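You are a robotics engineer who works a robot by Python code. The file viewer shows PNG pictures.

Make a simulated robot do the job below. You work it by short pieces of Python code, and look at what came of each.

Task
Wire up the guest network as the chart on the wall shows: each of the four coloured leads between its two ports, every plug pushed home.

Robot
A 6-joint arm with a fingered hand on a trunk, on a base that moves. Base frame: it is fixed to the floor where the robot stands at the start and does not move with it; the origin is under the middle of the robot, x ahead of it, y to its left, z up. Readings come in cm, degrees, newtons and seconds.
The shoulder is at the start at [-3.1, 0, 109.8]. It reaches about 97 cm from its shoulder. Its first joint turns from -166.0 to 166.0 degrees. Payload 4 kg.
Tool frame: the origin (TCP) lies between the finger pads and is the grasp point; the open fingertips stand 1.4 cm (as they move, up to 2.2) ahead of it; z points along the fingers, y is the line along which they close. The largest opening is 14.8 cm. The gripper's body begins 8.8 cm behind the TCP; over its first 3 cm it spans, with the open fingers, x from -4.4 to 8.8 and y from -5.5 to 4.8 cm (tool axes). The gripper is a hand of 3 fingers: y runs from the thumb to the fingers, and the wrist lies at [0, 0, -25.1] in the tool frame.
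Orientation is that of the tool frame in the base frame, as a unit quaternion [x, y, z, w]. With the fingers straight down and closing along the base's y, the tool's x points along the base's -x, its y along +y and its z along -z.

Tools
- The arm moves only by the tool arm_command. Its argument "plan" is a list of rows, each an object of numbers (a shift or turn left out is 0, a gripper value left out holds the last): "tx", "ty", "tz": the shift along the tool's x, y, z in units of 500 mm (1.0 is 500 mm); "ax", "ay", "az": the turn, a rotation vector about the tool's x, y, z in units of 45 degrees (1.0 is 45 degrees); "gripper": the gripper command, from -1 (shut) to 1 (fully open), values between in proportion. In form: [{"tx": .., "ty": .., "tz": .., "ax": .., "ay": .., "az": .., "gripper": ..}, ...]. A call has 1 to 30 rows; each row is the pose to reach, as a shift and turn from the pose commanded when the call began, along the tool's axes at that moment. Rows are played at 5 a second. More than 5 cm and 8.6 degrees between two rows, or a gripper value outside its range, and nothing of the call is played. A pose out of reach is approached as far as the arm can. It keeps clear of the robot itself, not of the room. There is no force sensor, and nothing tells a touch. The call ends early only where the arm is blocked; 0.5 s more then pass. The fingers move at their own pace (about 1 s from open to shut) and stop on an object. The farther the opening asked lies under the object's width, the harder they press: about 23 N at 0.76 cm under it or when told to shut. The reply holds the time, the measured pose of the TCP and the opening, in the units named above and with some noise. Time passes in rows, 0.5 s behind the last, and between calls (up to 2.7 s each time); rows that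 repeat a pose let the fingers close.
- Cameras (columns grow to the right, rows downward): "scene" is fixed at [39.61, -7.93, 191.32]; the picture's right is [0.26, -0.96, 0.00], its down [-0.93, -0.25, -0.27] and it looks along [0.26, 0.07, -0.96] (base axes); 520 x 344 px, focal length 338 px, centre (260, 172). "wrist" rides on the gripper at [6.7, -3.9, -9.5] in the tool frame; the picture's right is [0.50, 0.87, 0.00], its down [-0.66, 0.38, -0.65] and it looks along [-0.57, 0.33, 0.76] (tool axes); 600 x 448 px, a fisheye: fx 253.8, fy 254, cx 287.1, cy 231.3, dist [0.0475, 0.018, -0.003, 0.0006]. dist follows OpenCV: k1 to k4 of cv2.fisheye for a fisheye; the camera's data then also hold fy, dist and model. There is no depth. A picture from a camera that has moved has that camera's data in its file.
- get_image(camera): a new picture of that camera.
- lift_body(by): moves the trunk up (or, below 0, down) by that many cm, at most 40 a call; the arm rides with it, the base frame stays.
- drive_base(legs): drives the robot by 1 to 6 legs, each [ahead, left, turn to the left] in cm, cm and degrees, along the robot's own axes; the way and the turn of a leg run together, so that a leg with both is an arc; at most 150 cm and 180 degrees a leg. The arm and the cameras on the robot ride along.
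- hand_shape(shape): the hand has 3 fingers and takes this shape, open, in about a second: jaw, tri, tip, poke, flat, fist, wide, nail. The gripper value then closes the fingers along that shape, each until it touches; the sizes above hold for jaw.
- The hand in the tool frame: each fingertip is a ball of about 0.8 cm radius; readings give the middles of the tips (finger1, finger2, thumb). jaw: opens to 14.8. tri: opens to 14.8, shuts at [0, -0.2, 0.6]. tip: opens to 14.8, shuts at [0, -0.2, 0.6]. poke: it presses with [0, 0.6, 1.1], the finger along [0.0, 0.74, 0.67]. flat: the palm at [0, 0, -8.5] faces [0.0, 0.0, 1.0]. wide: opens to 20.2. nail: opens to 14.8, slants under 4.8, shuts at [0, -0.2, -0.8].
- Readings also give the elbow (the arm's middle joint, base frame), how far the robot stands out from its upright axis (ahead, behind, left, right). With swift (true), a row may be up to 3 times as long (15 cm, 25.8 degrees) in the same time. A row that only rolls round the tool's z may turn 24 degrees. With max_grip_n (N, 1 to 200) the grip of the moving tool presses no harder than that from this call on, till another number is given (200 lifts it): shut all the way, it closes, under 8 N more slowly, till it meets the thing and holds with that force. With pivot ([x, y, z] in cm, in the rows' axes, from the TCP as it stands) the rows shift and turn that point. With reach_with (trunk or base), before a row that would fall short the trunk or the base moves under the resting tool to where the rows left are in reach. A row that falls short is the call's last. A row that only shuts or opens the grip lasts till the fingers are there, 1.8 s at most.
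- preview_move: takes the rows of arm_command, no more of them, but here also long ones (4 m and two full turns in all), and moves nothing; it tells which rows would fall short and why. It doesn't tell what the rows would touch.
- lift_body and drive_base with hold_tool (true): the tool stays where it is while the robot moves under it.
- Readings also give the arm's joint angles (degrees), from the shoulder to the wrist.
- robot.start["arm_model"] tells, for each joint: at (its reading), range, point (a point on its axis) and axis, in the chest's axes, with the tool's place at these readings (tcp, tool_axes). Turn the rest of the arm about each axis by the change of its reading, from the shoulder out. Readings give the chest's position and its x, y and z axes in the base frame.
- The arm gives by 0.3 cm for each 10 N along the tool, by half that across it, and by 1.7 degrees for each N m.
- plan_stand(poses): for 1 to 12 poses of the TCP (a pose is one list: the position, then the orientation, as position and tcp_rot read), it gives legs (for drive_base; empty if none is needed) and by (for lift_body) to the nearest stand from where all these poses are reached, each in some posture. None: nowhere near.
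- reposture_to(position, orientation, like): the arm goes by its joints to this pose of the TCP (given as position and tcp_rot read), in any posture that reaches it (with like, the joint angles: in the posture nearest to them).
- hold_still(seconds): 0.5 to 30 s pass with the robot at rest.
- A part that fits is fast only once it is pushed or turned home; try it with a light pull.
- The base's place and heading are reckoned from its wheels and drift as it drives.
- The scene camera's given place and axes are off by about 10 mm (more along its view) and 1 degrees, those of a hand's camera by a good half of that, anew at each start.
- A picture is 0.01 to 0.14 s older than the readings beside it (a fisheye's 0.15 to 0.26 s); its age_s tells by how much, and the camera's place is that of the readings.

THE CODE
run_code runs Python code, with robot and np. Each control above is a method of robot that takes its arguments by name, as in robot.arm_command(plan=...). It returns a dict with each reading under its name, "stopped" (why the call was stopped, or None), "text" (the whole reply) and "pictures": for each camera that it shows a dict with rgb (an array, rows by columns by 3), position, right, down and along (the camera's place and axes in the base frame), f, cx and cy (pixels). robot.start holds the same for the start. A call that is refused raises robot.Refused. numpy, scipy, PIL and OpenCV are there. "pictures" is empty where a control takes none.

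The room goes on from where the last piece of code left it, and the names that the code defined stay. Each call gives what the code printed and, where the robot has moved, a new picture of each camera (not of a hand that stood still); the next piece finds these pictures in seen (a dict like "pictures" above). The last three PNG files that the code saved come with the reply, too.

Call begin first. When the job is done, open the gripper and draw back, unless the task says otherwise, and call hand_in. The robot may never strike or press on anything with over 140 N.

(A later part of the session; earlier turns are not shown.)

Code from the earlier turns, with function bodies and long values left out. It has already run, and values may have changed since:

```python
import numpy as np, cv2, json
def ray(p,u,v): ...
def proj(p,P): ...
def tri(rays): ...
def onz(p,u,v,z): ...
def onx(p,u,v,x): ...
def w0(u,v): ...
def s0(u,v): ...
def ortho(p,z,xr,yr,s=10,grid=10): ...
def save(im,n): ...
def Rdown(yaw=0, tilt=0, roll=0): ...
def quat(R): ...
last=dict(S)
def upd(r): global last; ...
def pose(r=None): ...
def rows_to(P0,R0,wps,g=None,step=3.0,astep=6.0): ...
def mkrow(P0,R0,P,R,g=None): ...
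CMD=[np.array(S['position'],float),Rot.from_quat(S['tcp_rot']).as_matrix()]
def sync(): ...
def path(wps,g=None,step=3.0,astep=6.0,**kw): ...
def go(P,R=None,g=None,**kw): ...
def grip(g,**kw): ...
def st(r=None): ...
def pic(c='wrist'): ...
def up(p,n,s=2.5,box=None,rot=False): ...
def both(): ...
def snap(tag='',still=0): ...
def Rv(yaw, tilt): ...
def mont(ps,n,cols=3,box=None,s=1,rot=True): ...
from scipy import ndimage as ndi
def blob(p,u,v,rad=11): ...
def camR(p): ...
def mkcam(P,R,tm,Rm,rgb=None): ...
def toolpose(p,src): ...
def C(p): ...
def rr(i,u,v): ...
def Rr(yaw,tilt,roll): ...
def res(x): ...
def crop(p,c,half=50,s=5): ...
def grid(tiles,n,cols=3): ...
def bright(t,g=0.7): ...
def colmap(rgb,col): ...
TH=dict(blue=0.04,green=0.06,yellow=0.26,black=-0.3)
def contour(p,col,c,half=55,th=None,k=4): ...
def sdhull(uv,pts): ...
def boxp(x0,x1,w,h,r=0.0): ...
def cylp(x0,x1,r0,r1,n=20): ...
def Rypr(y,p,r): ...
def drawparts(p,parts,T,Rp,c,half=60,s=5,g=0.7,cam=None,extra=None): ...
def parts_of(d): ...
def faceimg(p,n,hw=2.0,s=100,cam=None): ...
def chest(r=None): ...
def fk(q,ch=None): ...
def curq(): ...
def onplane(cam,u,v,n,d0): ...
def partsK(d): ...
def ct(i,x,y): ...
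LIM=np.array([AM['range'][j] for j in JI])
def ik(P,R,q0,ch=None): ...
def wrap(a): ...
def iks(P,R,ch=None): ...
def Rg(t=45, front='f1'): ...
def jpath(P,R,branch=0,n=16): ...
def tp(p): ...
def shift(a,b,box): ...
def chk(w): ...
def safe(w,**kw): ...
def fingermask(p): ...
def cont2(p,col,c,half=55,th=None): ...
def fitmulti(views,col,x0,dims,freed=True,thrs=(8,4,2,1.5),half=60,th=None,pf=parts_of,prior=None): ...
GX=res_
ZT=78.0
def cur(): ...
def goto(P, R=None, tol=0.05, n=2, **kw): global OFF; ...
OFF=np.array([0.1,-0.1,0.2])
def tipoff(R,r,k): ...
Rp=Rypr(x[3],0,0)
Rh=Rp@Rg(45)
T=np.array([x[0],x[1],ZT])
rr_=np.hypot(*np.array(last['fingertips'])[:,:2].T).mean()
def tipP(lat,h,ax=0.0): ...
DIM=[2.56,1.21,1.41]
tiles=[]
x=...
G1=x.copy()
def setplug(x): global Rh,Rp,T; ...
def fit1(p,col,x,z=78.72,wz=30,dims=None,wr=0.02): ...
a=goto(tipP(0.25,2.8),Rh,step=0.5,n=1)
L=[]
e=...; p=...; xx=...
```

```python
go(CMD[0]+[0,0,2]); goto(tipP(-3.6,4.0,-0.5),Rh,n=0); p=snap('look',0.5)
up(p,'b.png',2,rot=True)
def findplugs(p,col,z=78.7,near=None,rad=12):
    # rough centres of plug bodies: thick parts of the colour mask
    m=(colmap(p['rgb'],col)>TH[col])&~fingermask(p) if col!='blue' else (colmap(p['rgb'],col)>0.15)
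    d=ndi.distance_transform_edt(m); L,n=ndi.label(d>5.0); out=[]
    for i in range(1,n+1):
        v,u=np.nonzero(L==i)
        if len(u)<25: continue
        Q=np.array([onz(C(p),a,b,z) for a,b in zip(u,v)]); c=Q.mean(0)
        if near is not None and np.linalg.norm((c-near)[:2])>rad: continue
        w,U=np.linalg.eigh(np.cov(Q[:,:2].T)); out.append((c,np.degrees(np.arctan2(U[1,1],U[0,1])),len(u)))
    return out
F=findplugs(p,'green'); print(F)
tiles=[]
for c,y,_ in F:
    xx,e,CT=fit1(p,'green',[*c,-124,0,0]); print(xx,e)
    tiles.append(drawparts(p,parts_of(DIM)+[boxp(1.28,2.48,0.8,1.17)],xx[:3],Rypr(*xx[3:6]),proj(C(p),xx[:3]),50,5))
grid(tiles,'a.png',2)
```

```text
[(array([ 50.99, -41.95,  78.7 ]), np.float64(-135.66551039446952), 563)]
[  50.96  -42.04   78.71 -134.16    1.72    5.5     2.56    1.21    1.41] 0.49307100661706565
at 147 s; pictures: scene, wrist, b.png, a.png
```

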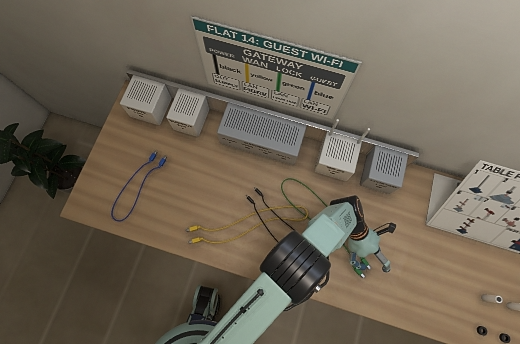

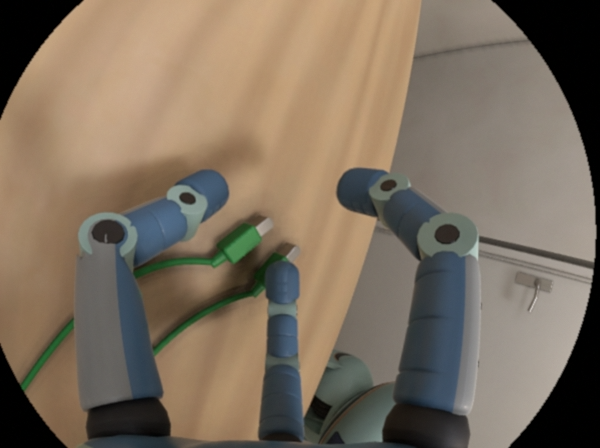

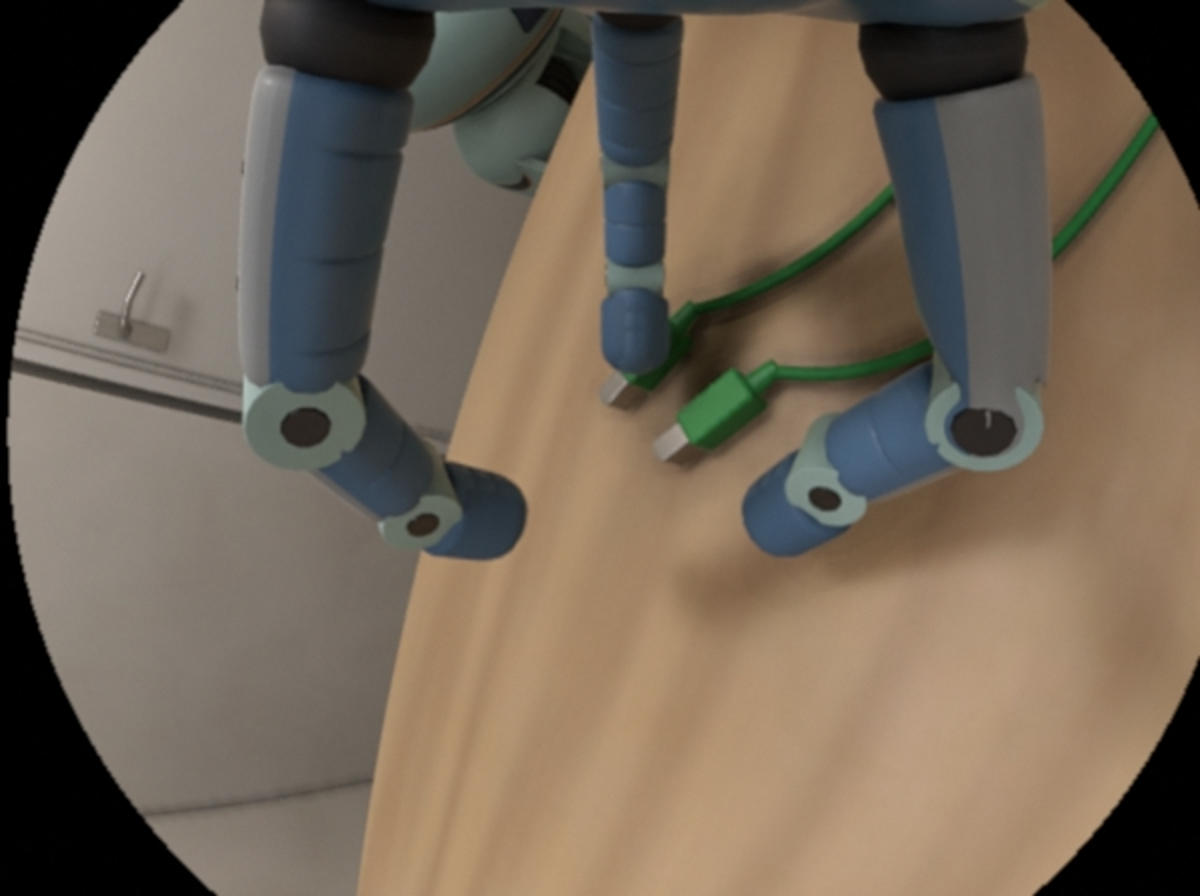

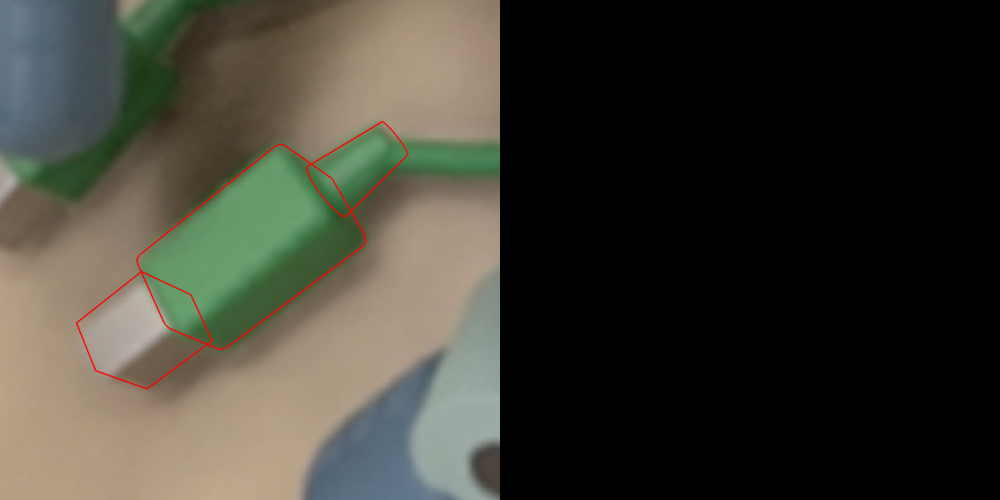

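```python
setplug(xx)
p=goto(tipP(-1.8,3.2),Rh,n=0); xx,e,_=fit1(p,'green',xx,wr=0.3); print(xx,e); setplug(xx)
a=goto(tipP(0.1,2.8),Rh,step=0.5,n=1)
L=[]
for lat,h in[(0.1,2.15),(0.45,2.15),(0.8,2.18),(1.15,2.18),(1.5,2.15),(1.8,2.1)]:
    go(tipP(lat,h)-OFF,Rh,step=0.15); p=snap('tip'); L.append(p); Pt,Rt=tp(p)
    print(lat,h,'tip',Rp.T@(Pt+tipoff(Rt,rr_,1)-T),last['fingertips'][1])
grid([bright(crop(a,(280,260),70,4)) for a in L],'a.png',3)
```

```text
[  50.98  -42.17   78.71 -135.17    0.86    3.92    2.56    1.21    1.41] 0.45880441452020615
0.1 2.15 tip [0.06 0.11 2.36] [-3.0, 2.0, 0.52]
0.45 2.15 tip [-0.05  0.4   2.4 ] [-3.12, 2.06, 0.61]
0.8 2.18 tip [0.08 0.8  2.6 ] [-3.27, 1.72, 0.62]
1.15 2.18 tip [0.07 1.1  2.16] [-4.0, 1.67, 0.75]
1.5 2.15 tip [0.04 1.6  2.3 ] [-3.25, 1.96, 0.55]
1.8 2.1 tip [0.2  1.77 2.2 ] [-3.25, 1.96, 0.55]
at 156 s; pictures: scene, wrist, a.png
```

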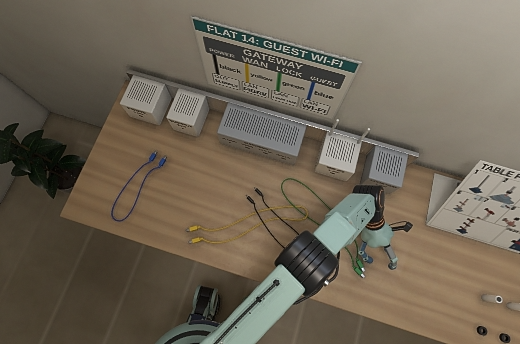

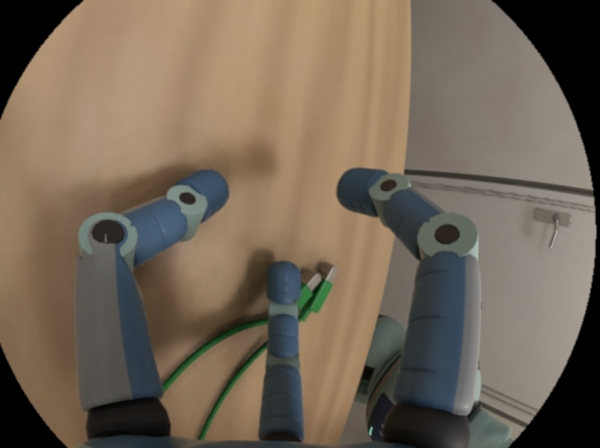

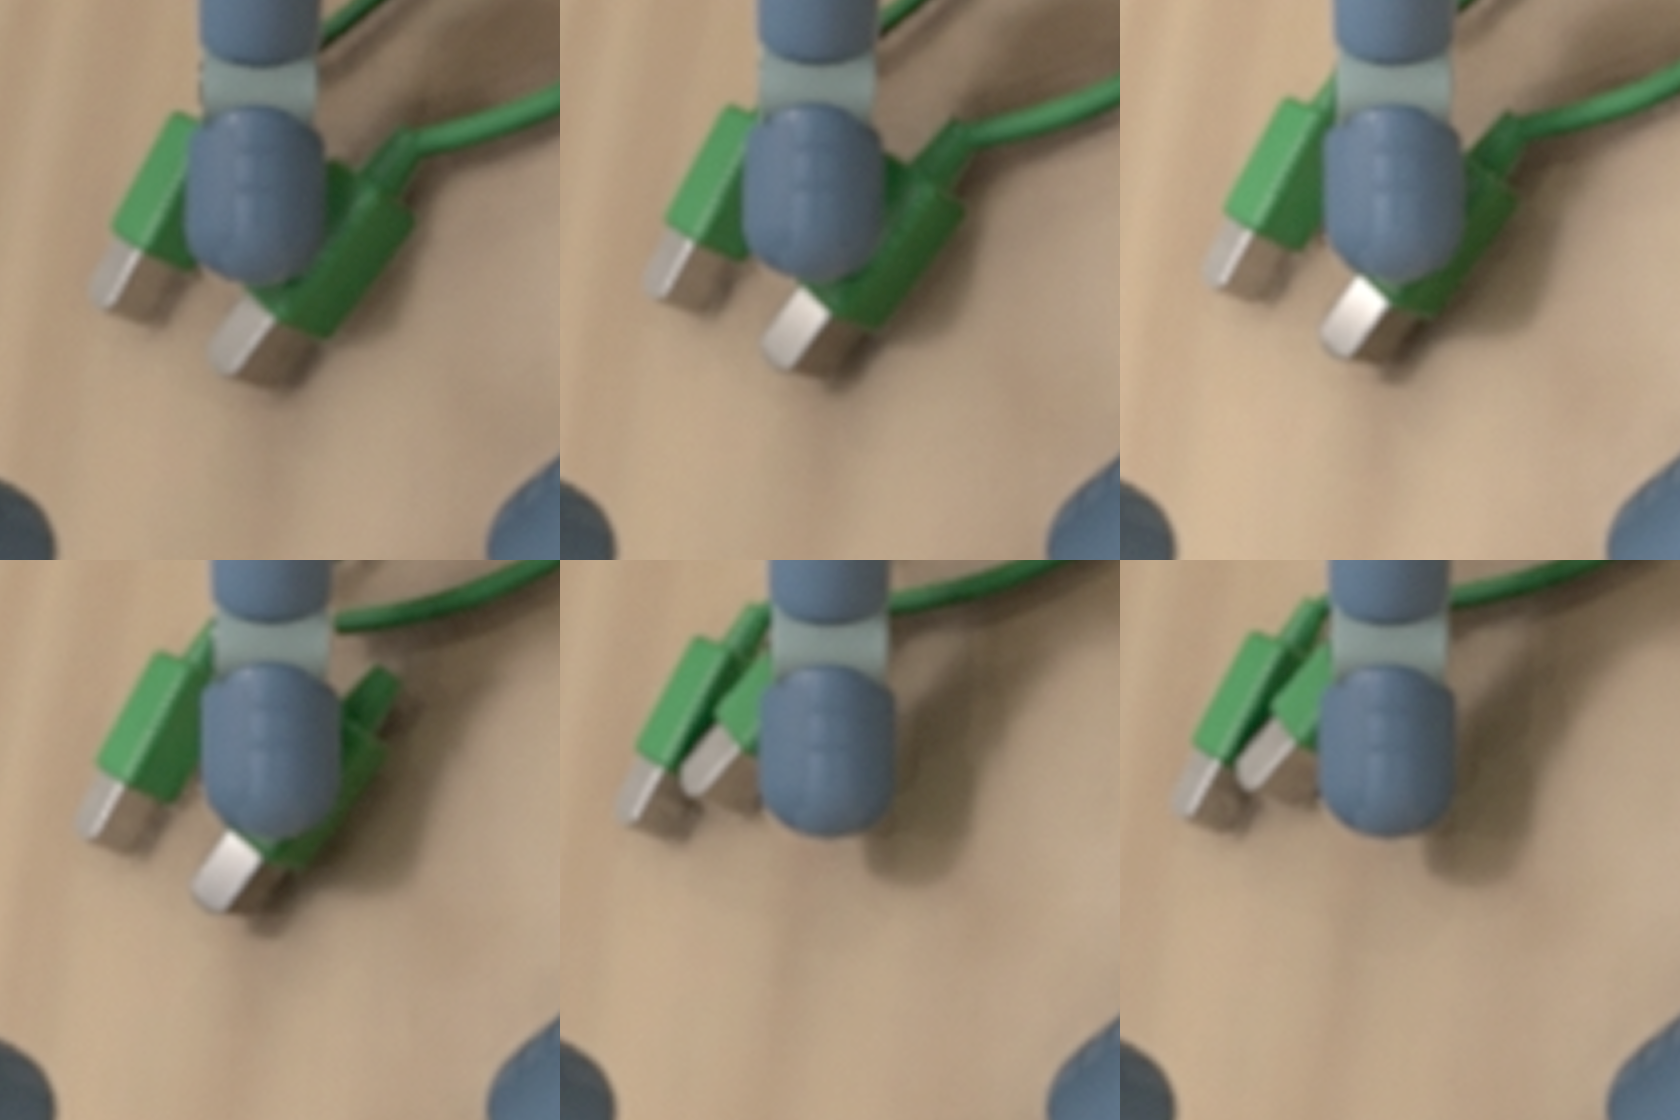

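```python
go(CMD[0]+[0,0,2]); p=goto(tipP(-5.5,4.0,-0.5),Rh,n=0); p=snap('look',0.5)
up(p,'b.png',2,rot=True)
F=findplugs(p,'green'); print(F)
save(ortho(C(p),79.0,(40,60),(-50,-30),40,5),'a.png')
```

```text
[(array([ 48.93, -40.28,  78.7 ]), np.float64(-177.52391141051842), 1163)]
at 158 s; pictures: scene, wrist, b.png, a.png
```

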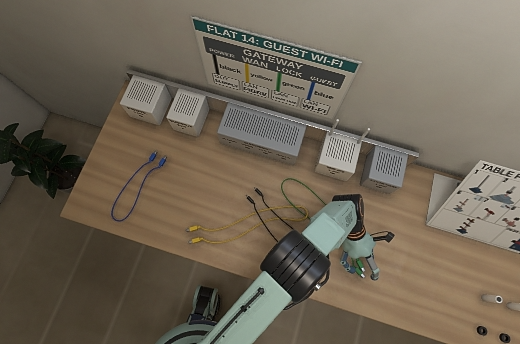

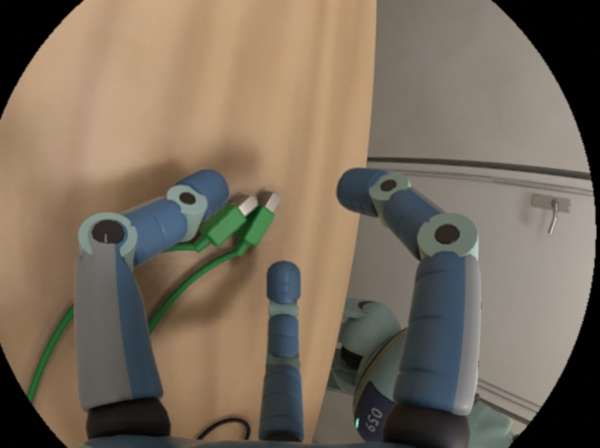

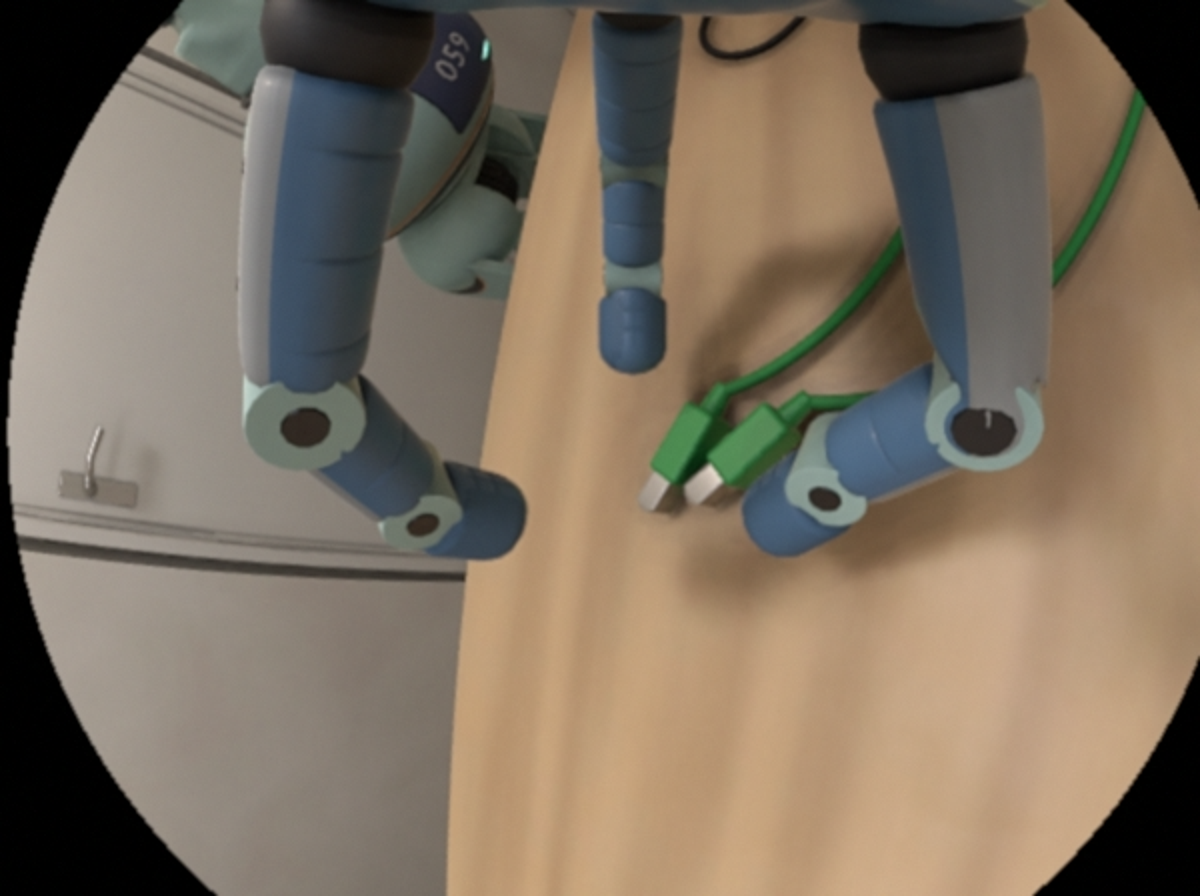

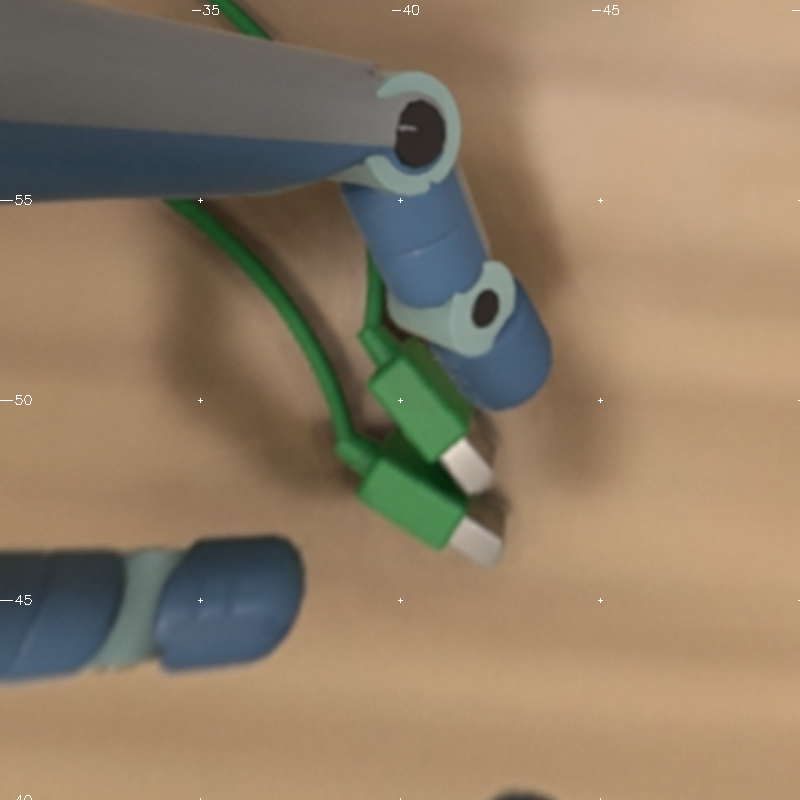

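```python
setplug([49.3,-40.0,0,-134])
goto(tipP(0,3.2,0),Rh,n=1,step=1)
go(tipP(0,1.3,0)-OFF,step=0.15); a=snap()
go(tipP(0.9,1.3,0.2)-OFF,step=0.2)
go(tipP(3.0,1.3,0.6)-OFF,step=0.2); b=snap()
go(tipP(2.6,1.4,0.6)-OFF,step=0.3)
go(tipP(0.5,4.5,0)-OFF+[0,0,0],step=1) if False else path([(tipP(2.5,4.0,0.6)-OFF,Rh),(tipP(-0.5,4.0,0)-OFF,Rh)],step=1)
p=snap('look',0.5); F=findplugs(p,'green'); print(F)
grid([bright(crop(q,(270,250),100,3)) for q in(a,b,p)],'a.png',3)
```

```text
[(array([ 47.06, -40.18,  78.7 ]), np.float64(-142.29566794268305), 327)]
at 170 s; pictures: scene, wrist, a.png
```

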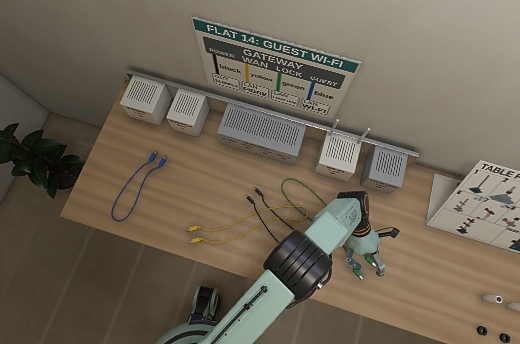

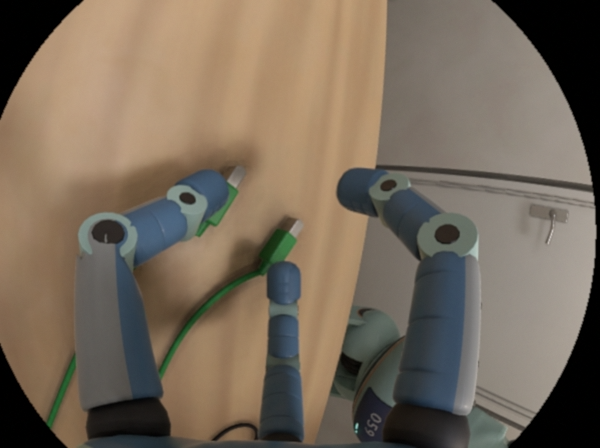

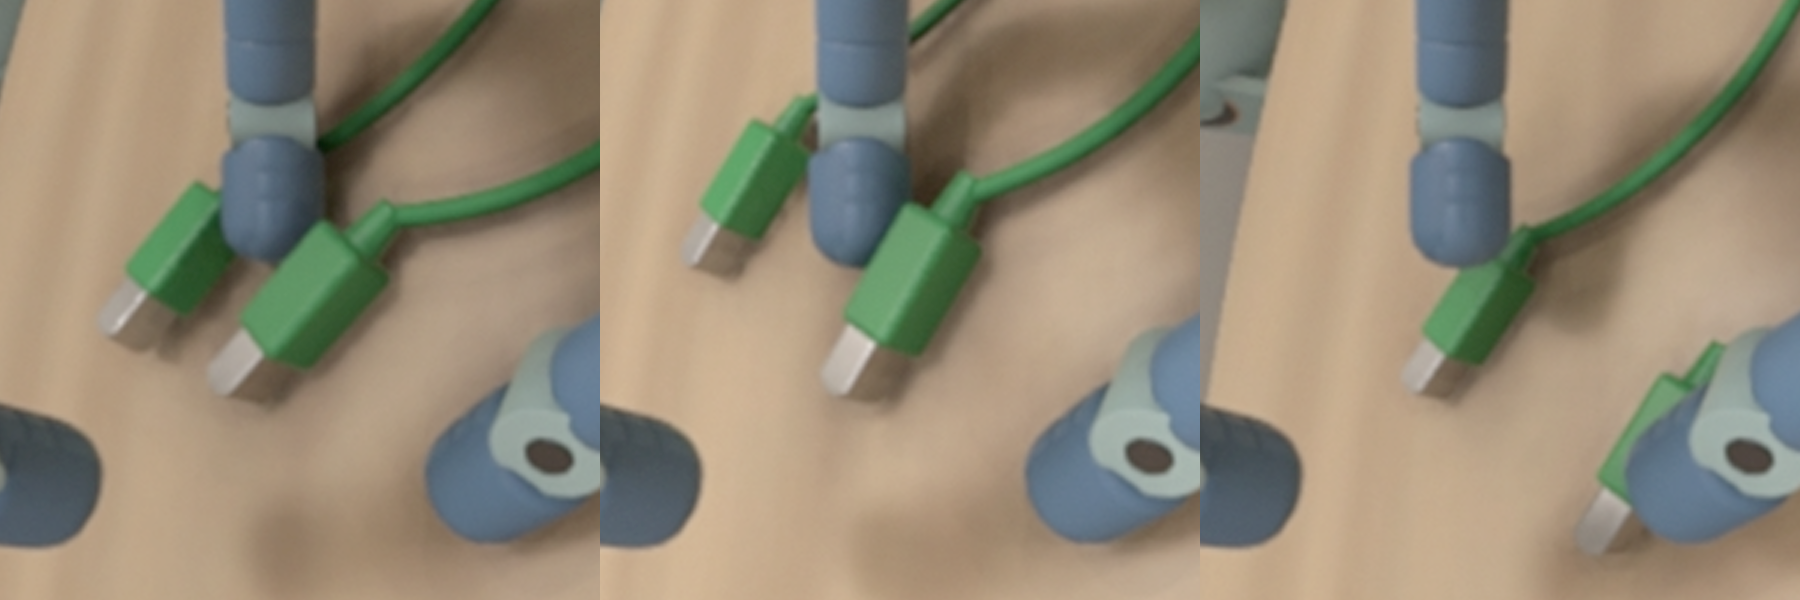

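```python
def pinchP(T,Rp,Rh,ax=-0.6,h=1.05,r=1.73,lat=0):
    mid=(tipoff(Rh,r,1)+tipoff(Rh,r,2))/2
    return T+Rp@np.array([ax,lat,h])-mid
def rad(): return np.hypot(*np.array(last['fingertips'])[:,:2].T)
setplug([51.3,-43.5,0,-120])
p=goto(tipP(-3.0,3.5,0),Rh,n=0); p=snap('look',0.5); F=findplugs(p,'green'); print(F)
c=min(F,key=lambda f:np.linalg.norm(f[0]-T))[0]
xx,e,_=fit1(p,'green',[*c,-120,0,0],wr=0.3); print(xx,e); setplug(xx)
grip(-0.55); print(rad())
p=goto(pinchP(T,Rp,Rh,h=3.0),Rh,n=1)
xx,e,_=fit1(p,'green',xx,wr=0.3); print(xx,e); setplug(xx)
a=goto(pinchP(T,Rp,Rh,h=1.45),Rh,n=1,step=0.5)
grid([bright(crop(q,(280,225),90,4)) for q in(p,a)],'a.png',2)
```

```text
[(array([ 52.17, -43.31,  78.7 ]), np.float64(56.15231825450965), 653)]
[  52.14  -43.41   78.7  -122.49    0.32    1.76    2.56    1.21    1.41] 0.37487822836446816
[2.45 2.34 2.44]
[  52.    -43.39   78.73 -123.7     3.24    1.83    2.56    1.21    1.41] 0.42697558660612134
at 175 s; pictures: scene, wrist, a.png
```

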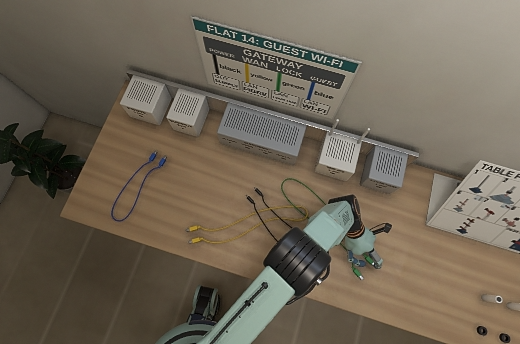

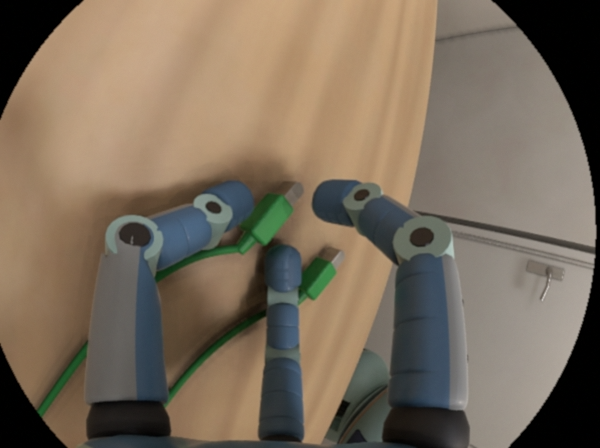

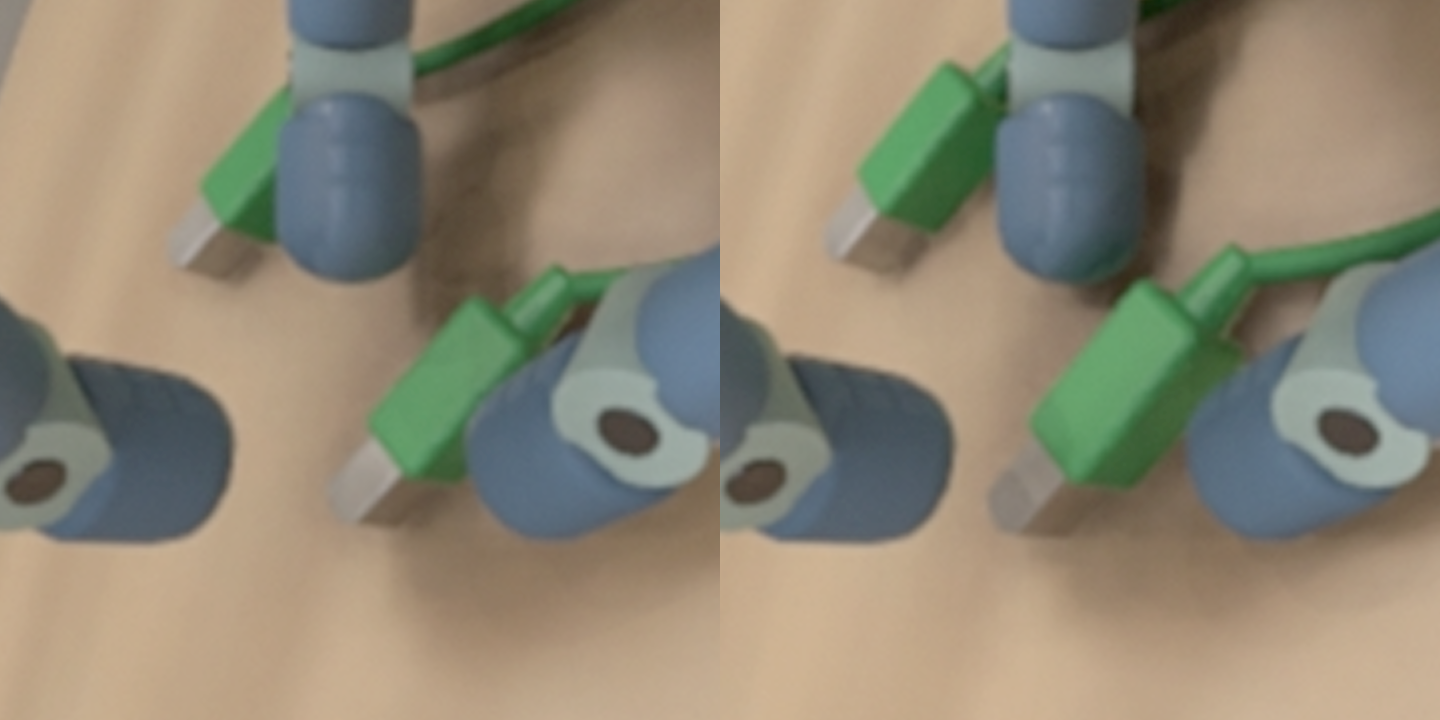

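```python
def inhand(p,col,x0,dims=None,prior=None,thrs=(8,4,2,1.5)):
    return fitmulti([p],col,x0,dims or DIM,freed=False,prior=prior or [0,0,0,0,0.02,0.02,1000,1000,1000],thrs=thrs)
def tipsin(p,Rf,Tf):
    Pt,Rt=tp(p); return (Pt+p['tips']@Rt.T-Tf)@Rf
grip(-0.68); print(rad()); L=[snap()]
go(pinchP(T,Rp,Rh,h=1.0)-OFF,step=0.2); L.append(snap()); print(tipsin(L[-1],Rp,T))
r=grip(-1,max_grip_n=15); r=upd(robot.hold_still(seconds=1)); L.append(snap()); print(r['grip_width'],rad(),r['fingertips']); print(tipsin(L[-1],Rp,T))
go(CMD[0]+[0,0,2.0],step=0.4); L.append(snap('lift',0.5)); print(last['grip_width'],rad(),last['fingertips'])
grid([bright(crop(q,(280,225),70,5)) for q in L],'a.png',2)
```

```text
[2.03 1.84 1.94]
[[ 1.42 -0.06  3.12]
 [-0.69 -1.77  0.92]
 [-0.65  1.46  1.06]]
1.18 [0.79 1.29 1.4 ] [[0.73, 0.29, 0.47], [-1.03, 0.77, 0.51], [0.02, -1.4, 0.48]]
[[ 0.48  0.07  2.48]
 [-0.39 -1.23  1.54]
 [-0.54  1.17  1.43]]
1.16 [0.3  1.33 1.4 ] [[0.25, 0.16, 0.27], [-1.09, 0.76, 0.58], [0.02, -1.4, 0.48]]
at 181 s; pictures: scene, wrist, a.png
```

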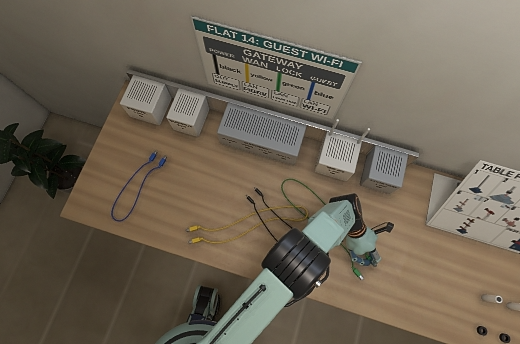

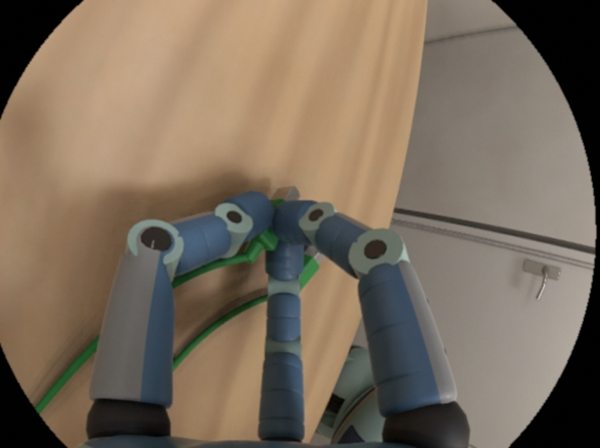

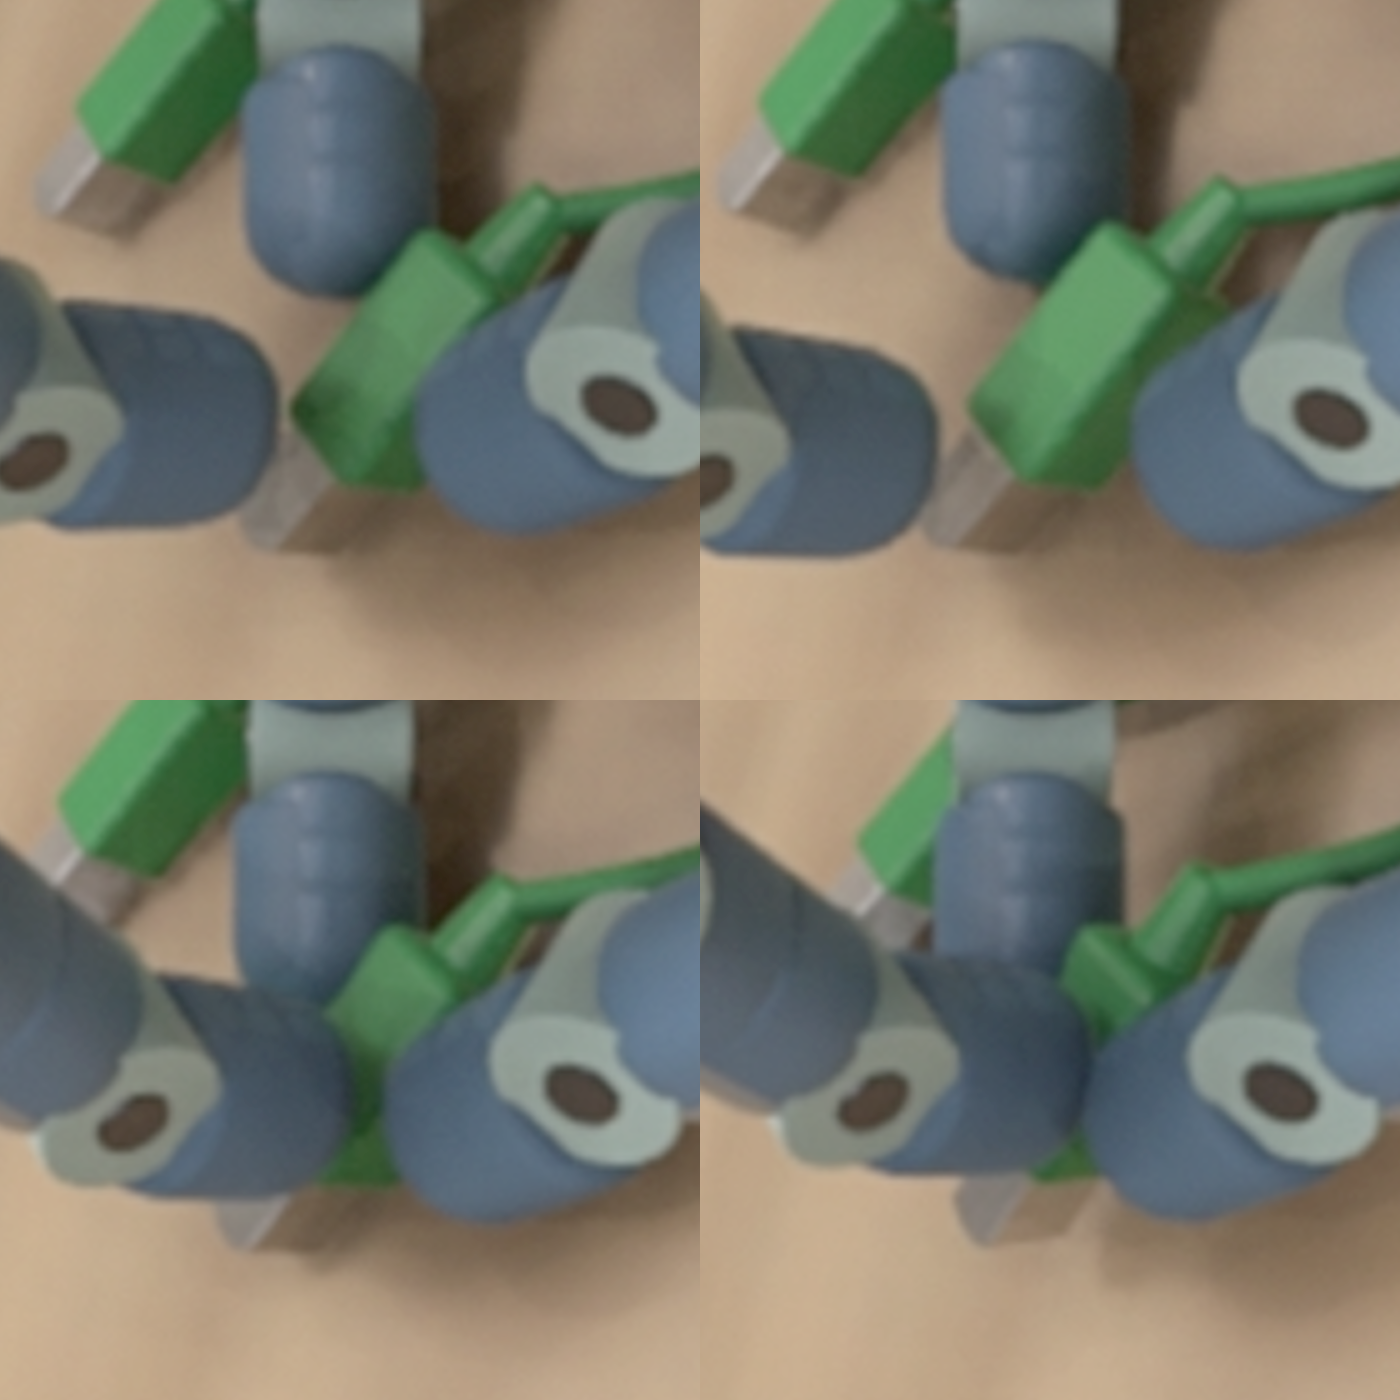

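```python
R1=Rypr(-55,0,0)@Rg(45); R2=Rypr(-55,30,0)@Rypr(0,0,80)@Rg(45)
print(iks([60,-30,88],R1),iks([60,-30,88],R2))
safe([(CMD[0]+[0,0,5],CMD[1]),([60,-32,88],R1)],step=1.5,astep=5); a=snap('',0.5); st()
w=[([60,-32,88],Rypr(-55,30*k,0)@Rypr(0,0,80*k)@Rg(45)) for k in np.linspace(0.1,1,10)]
print(chk(w))
up(a,'a.png',2,rot=True)
```

```text
[(array([ 21.9 ,  29.41, 123.47,  46.92, -28.32,  43.86]), np.float64(3.197442310920451e-14), True), (array([  21.9 ,   29.41,  123.47, -133.08,   28.32, -136.14]), np.float64(3.197442310920451e-14), True)] [(array([ 46.58,  39.92, 125.7 , -48.03, -61.42, 177.91]), np.float64(1.7763568394002505e-14), False), (array([ 46.58,  39.92, 125.7 , 131.97,  61.42,  -2.09]), np.float64(1.7763568394002505e-14), True)]
t 185.4 P [ 60.03 -32.04  87.96] err [ 0.03 -0.04 -0.04] rot err [ 0.35  0.06 -0.04] w 1.18 tips [[0.25, 0.16, 0.27], [-1.09, 0.76, 0.58], [-0.04, -1.23, 0.48]] J [24.6, 30.1, 0.0, 121.7, 44.5, -26.3, 44.0] base [15.38, -0.33, -0.1]
CHK FAIL [ 26.27  28.72 122.32 -53.37 -60.58  53.6 ] [ 48.51  40.82 123.2   35.84 -20.55 179.92] 20.546400310639143
False
at 185 s; pictures: scene, wrist, a.png
```

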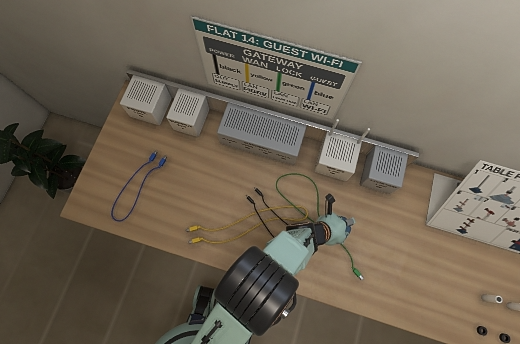

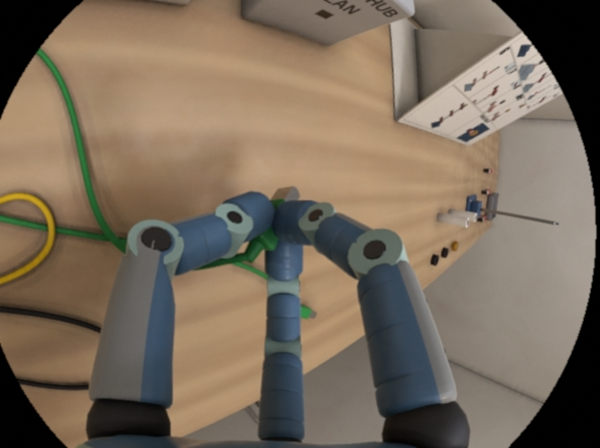

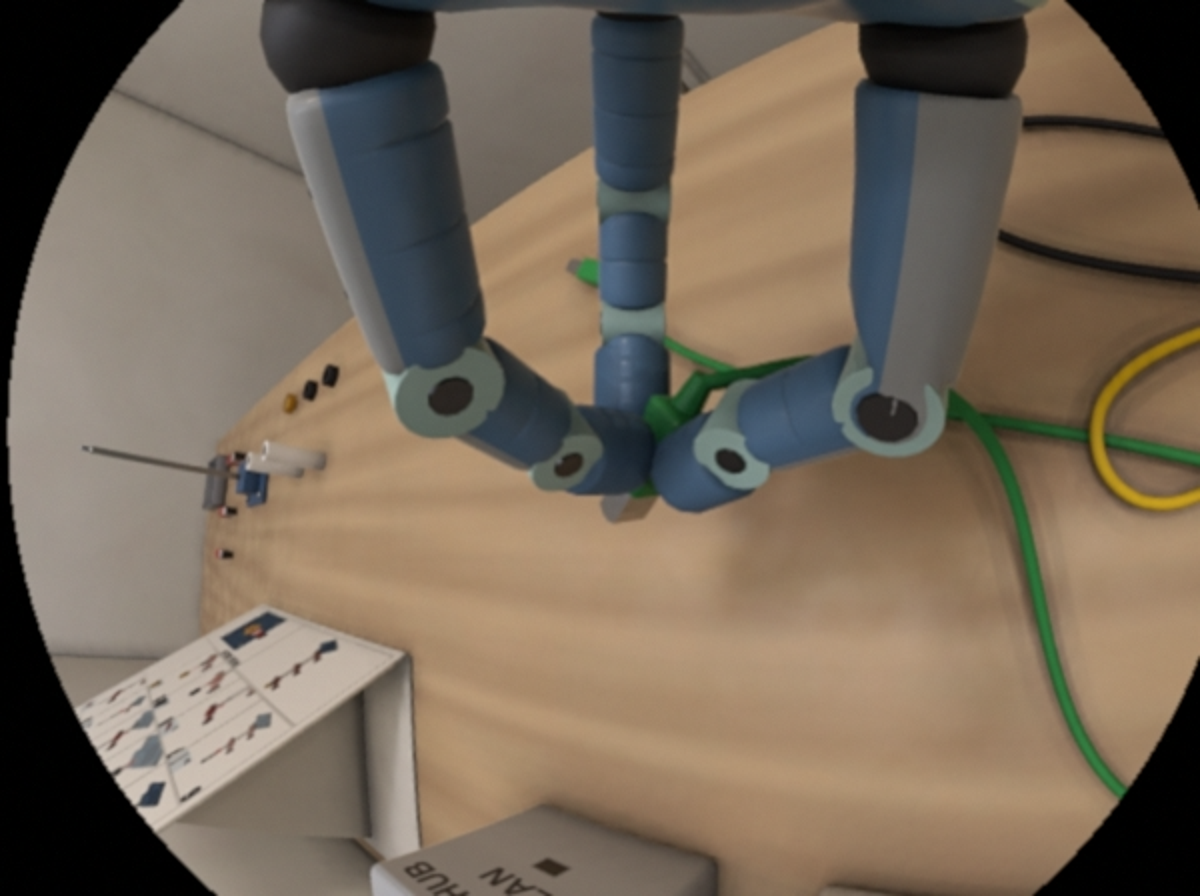

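```python
def qpath(w,q0):
    q=q0;out=[]
    for P,R in w:
        q,e=ik(np.array(P,float),R,q); out.append(q)
    return np.array(out)
for P in([58,-30,83],[58,0,83],[58,25,83]):
  for yaw in(-130,-100,-70,-40,0,40):
    w=[(P,Rypr(yaw,45*k,0)@Rypr(0,0,90*k)@Rg(45)) for k in np.linspace(0,1,16)]
    o=qpath(w,iks(*w[0])[0][0]); print(P,yaw,np.round(o[0]),np.round(o[-1]),'minJ5',np.abs(o[:,4]).min().round(),((o>LIM[:,0])&(o<LIM[:,1])).all())
```

```text
[58, -30, 83] -130 [ 16.  52.  80. 139. -68.  20.] [ 12.  45. 118.  68. -55. 177.] minJ5 36.0 False
[58, -30, 83] -100 [ 14.  43. 102. 113. -47.  23.] [ 24.  43. 131.  19. -61. 190.] minJ5 27.0 False
[58, -30, 83] -70 [ 18.  37. 120.  66. -35.  43.] [ 42.  45. 130. -29. -64. 190.] minJ5 25.0 False
[58, -30, 83] -40 [ 29.  36. 128.   8. -36.  64.] [ 53.  49. 114. -74. -63. 200.] minJ5 29.0 False
[58, -30, 83] 0 [ 46.  39. 121. -60. -42.  81.] [  53.   60.   81. -117.  -80.  216.] minJ5 40.0 False
[58, -30, 83] 40 [  51.   48.   98. -111.  -58.   95.] [  46.   81.   30. -139. -114.  220.] minJ5 58.0 False
[58, 0, 83] -130 [-13.  51.  81. 153. -79.  39.] [-27.  48. 110. 108. -68. 170.] minJ5 54.0 True
[58, 0, 83] -100 [-20.  45.  98. 134. -65.  34.] [-26.  44. 130.  70. -64. 186.] minJ5 43.0 False
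[58, 0, 83] -70 [-23.  38. 117. 106. -51.  39.] [-13.  44. 144.  25. -76. 192.] minJ5 38.0 False
[58, 0, 83] -40 [-19.  34. 134.  64. -46.  53.] [ 11.  44. 145. -24. -76. 179.] minJ5 38.0 False
[58, 0, 83] 0 [ -0.  32. 144.   0. -50.  60.] [ 26.  44. 125. -83. -63. 189.] minJ5 37.0 False
[58, 0, 83] 40 [ 19.  34. 134. -63. -46.  67.] [  23.   52.   95. -125.  -76.  206.] minJ5 41.0 False
[58, 25, 83] -130 [ -34.   69.   43.  164. -104.   48.] [-48.  63.  71. 129. -89. 156.] minJ5 77.0 False
[58, 25, 83] -100 [-41.  61.  62. 149. -89.  34.] [-51.  53.  98. 105. -71. 162.] minJ5 59.0 True
[58, 25, 83] -70 [-46.  53.  84. 131. -71.  28.] [-49.  47. 121.  68. -64. 176.] minJ5 45.0 False
[58, 25, 83] -40 [-48.  45. 106. 106. -54.  30.] [-36.  44. 135.  23. -68. 182.] minJ5 36.0 False
[58, 25, 83] 0 [-41.  37. 127.  51. -43.  45.] [-12.  43. 131. -41. -60. 182.] minJ5 30.0 False
[58, 25, 83] 40 [-23.  35. 132. -16. -39.  57.] [  -4.   48.  105. -101.  -61.  206.] minJ5 29.0 False
at 185 s; pictures: none, as the robot has not moved
```

```python
L=[a]; SC=[pic('scene')]
for ro in (35,70):
    safe([([60,-32,88],Rypr(-55,ro/3,0)@Rypr(0,0,ro)@Rg(45))],astep=4); L.append(snap('',1.0)); SC.append(pic('scene')); st()
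grid([bright(crop(q,(200,250),150,2)) for q in L],'a.png',3)
grid([cv2.resize(q['rgb'][150:300,250:400],None,fx=4,fy=4,interpolation=cv2.INTER_CUBIC) for q in SC],'b.png',3)
```

```text
t 188.8 P [ 60.14 -32.02  88.03] err [ 0.14 -0.02  0.03] rot err [ 0.02  0.06 -0.11] w 1.18 tips [[0.25, 0.16, 0.27], [-1.09, 0.76, 0.58], [-0.04, -1.23, 0.48]] J [39.3, 30.5, 0.0, 123.5, -36.6, -30.2, 135.8] base [15.38, -0.33, -0.1]
t 192.2 P [ 60.12 -32.02  88.04] err [ 0.12 -0.02  0.04] rot err [ 0.   -0.1  -0.09] w 1.18 tips [[0.25, 0.16, 0.27], [-1.09, 0.76, 0.58], [-0.04, -1.23, 0.48]] J [47.6, 39.0, 0.0, 123.2, -49.8, -56.6, 169.2] base [15.38, -0.33, -0.1]
at 192 s; pictures: scene, wrist, a.png, b.png
```

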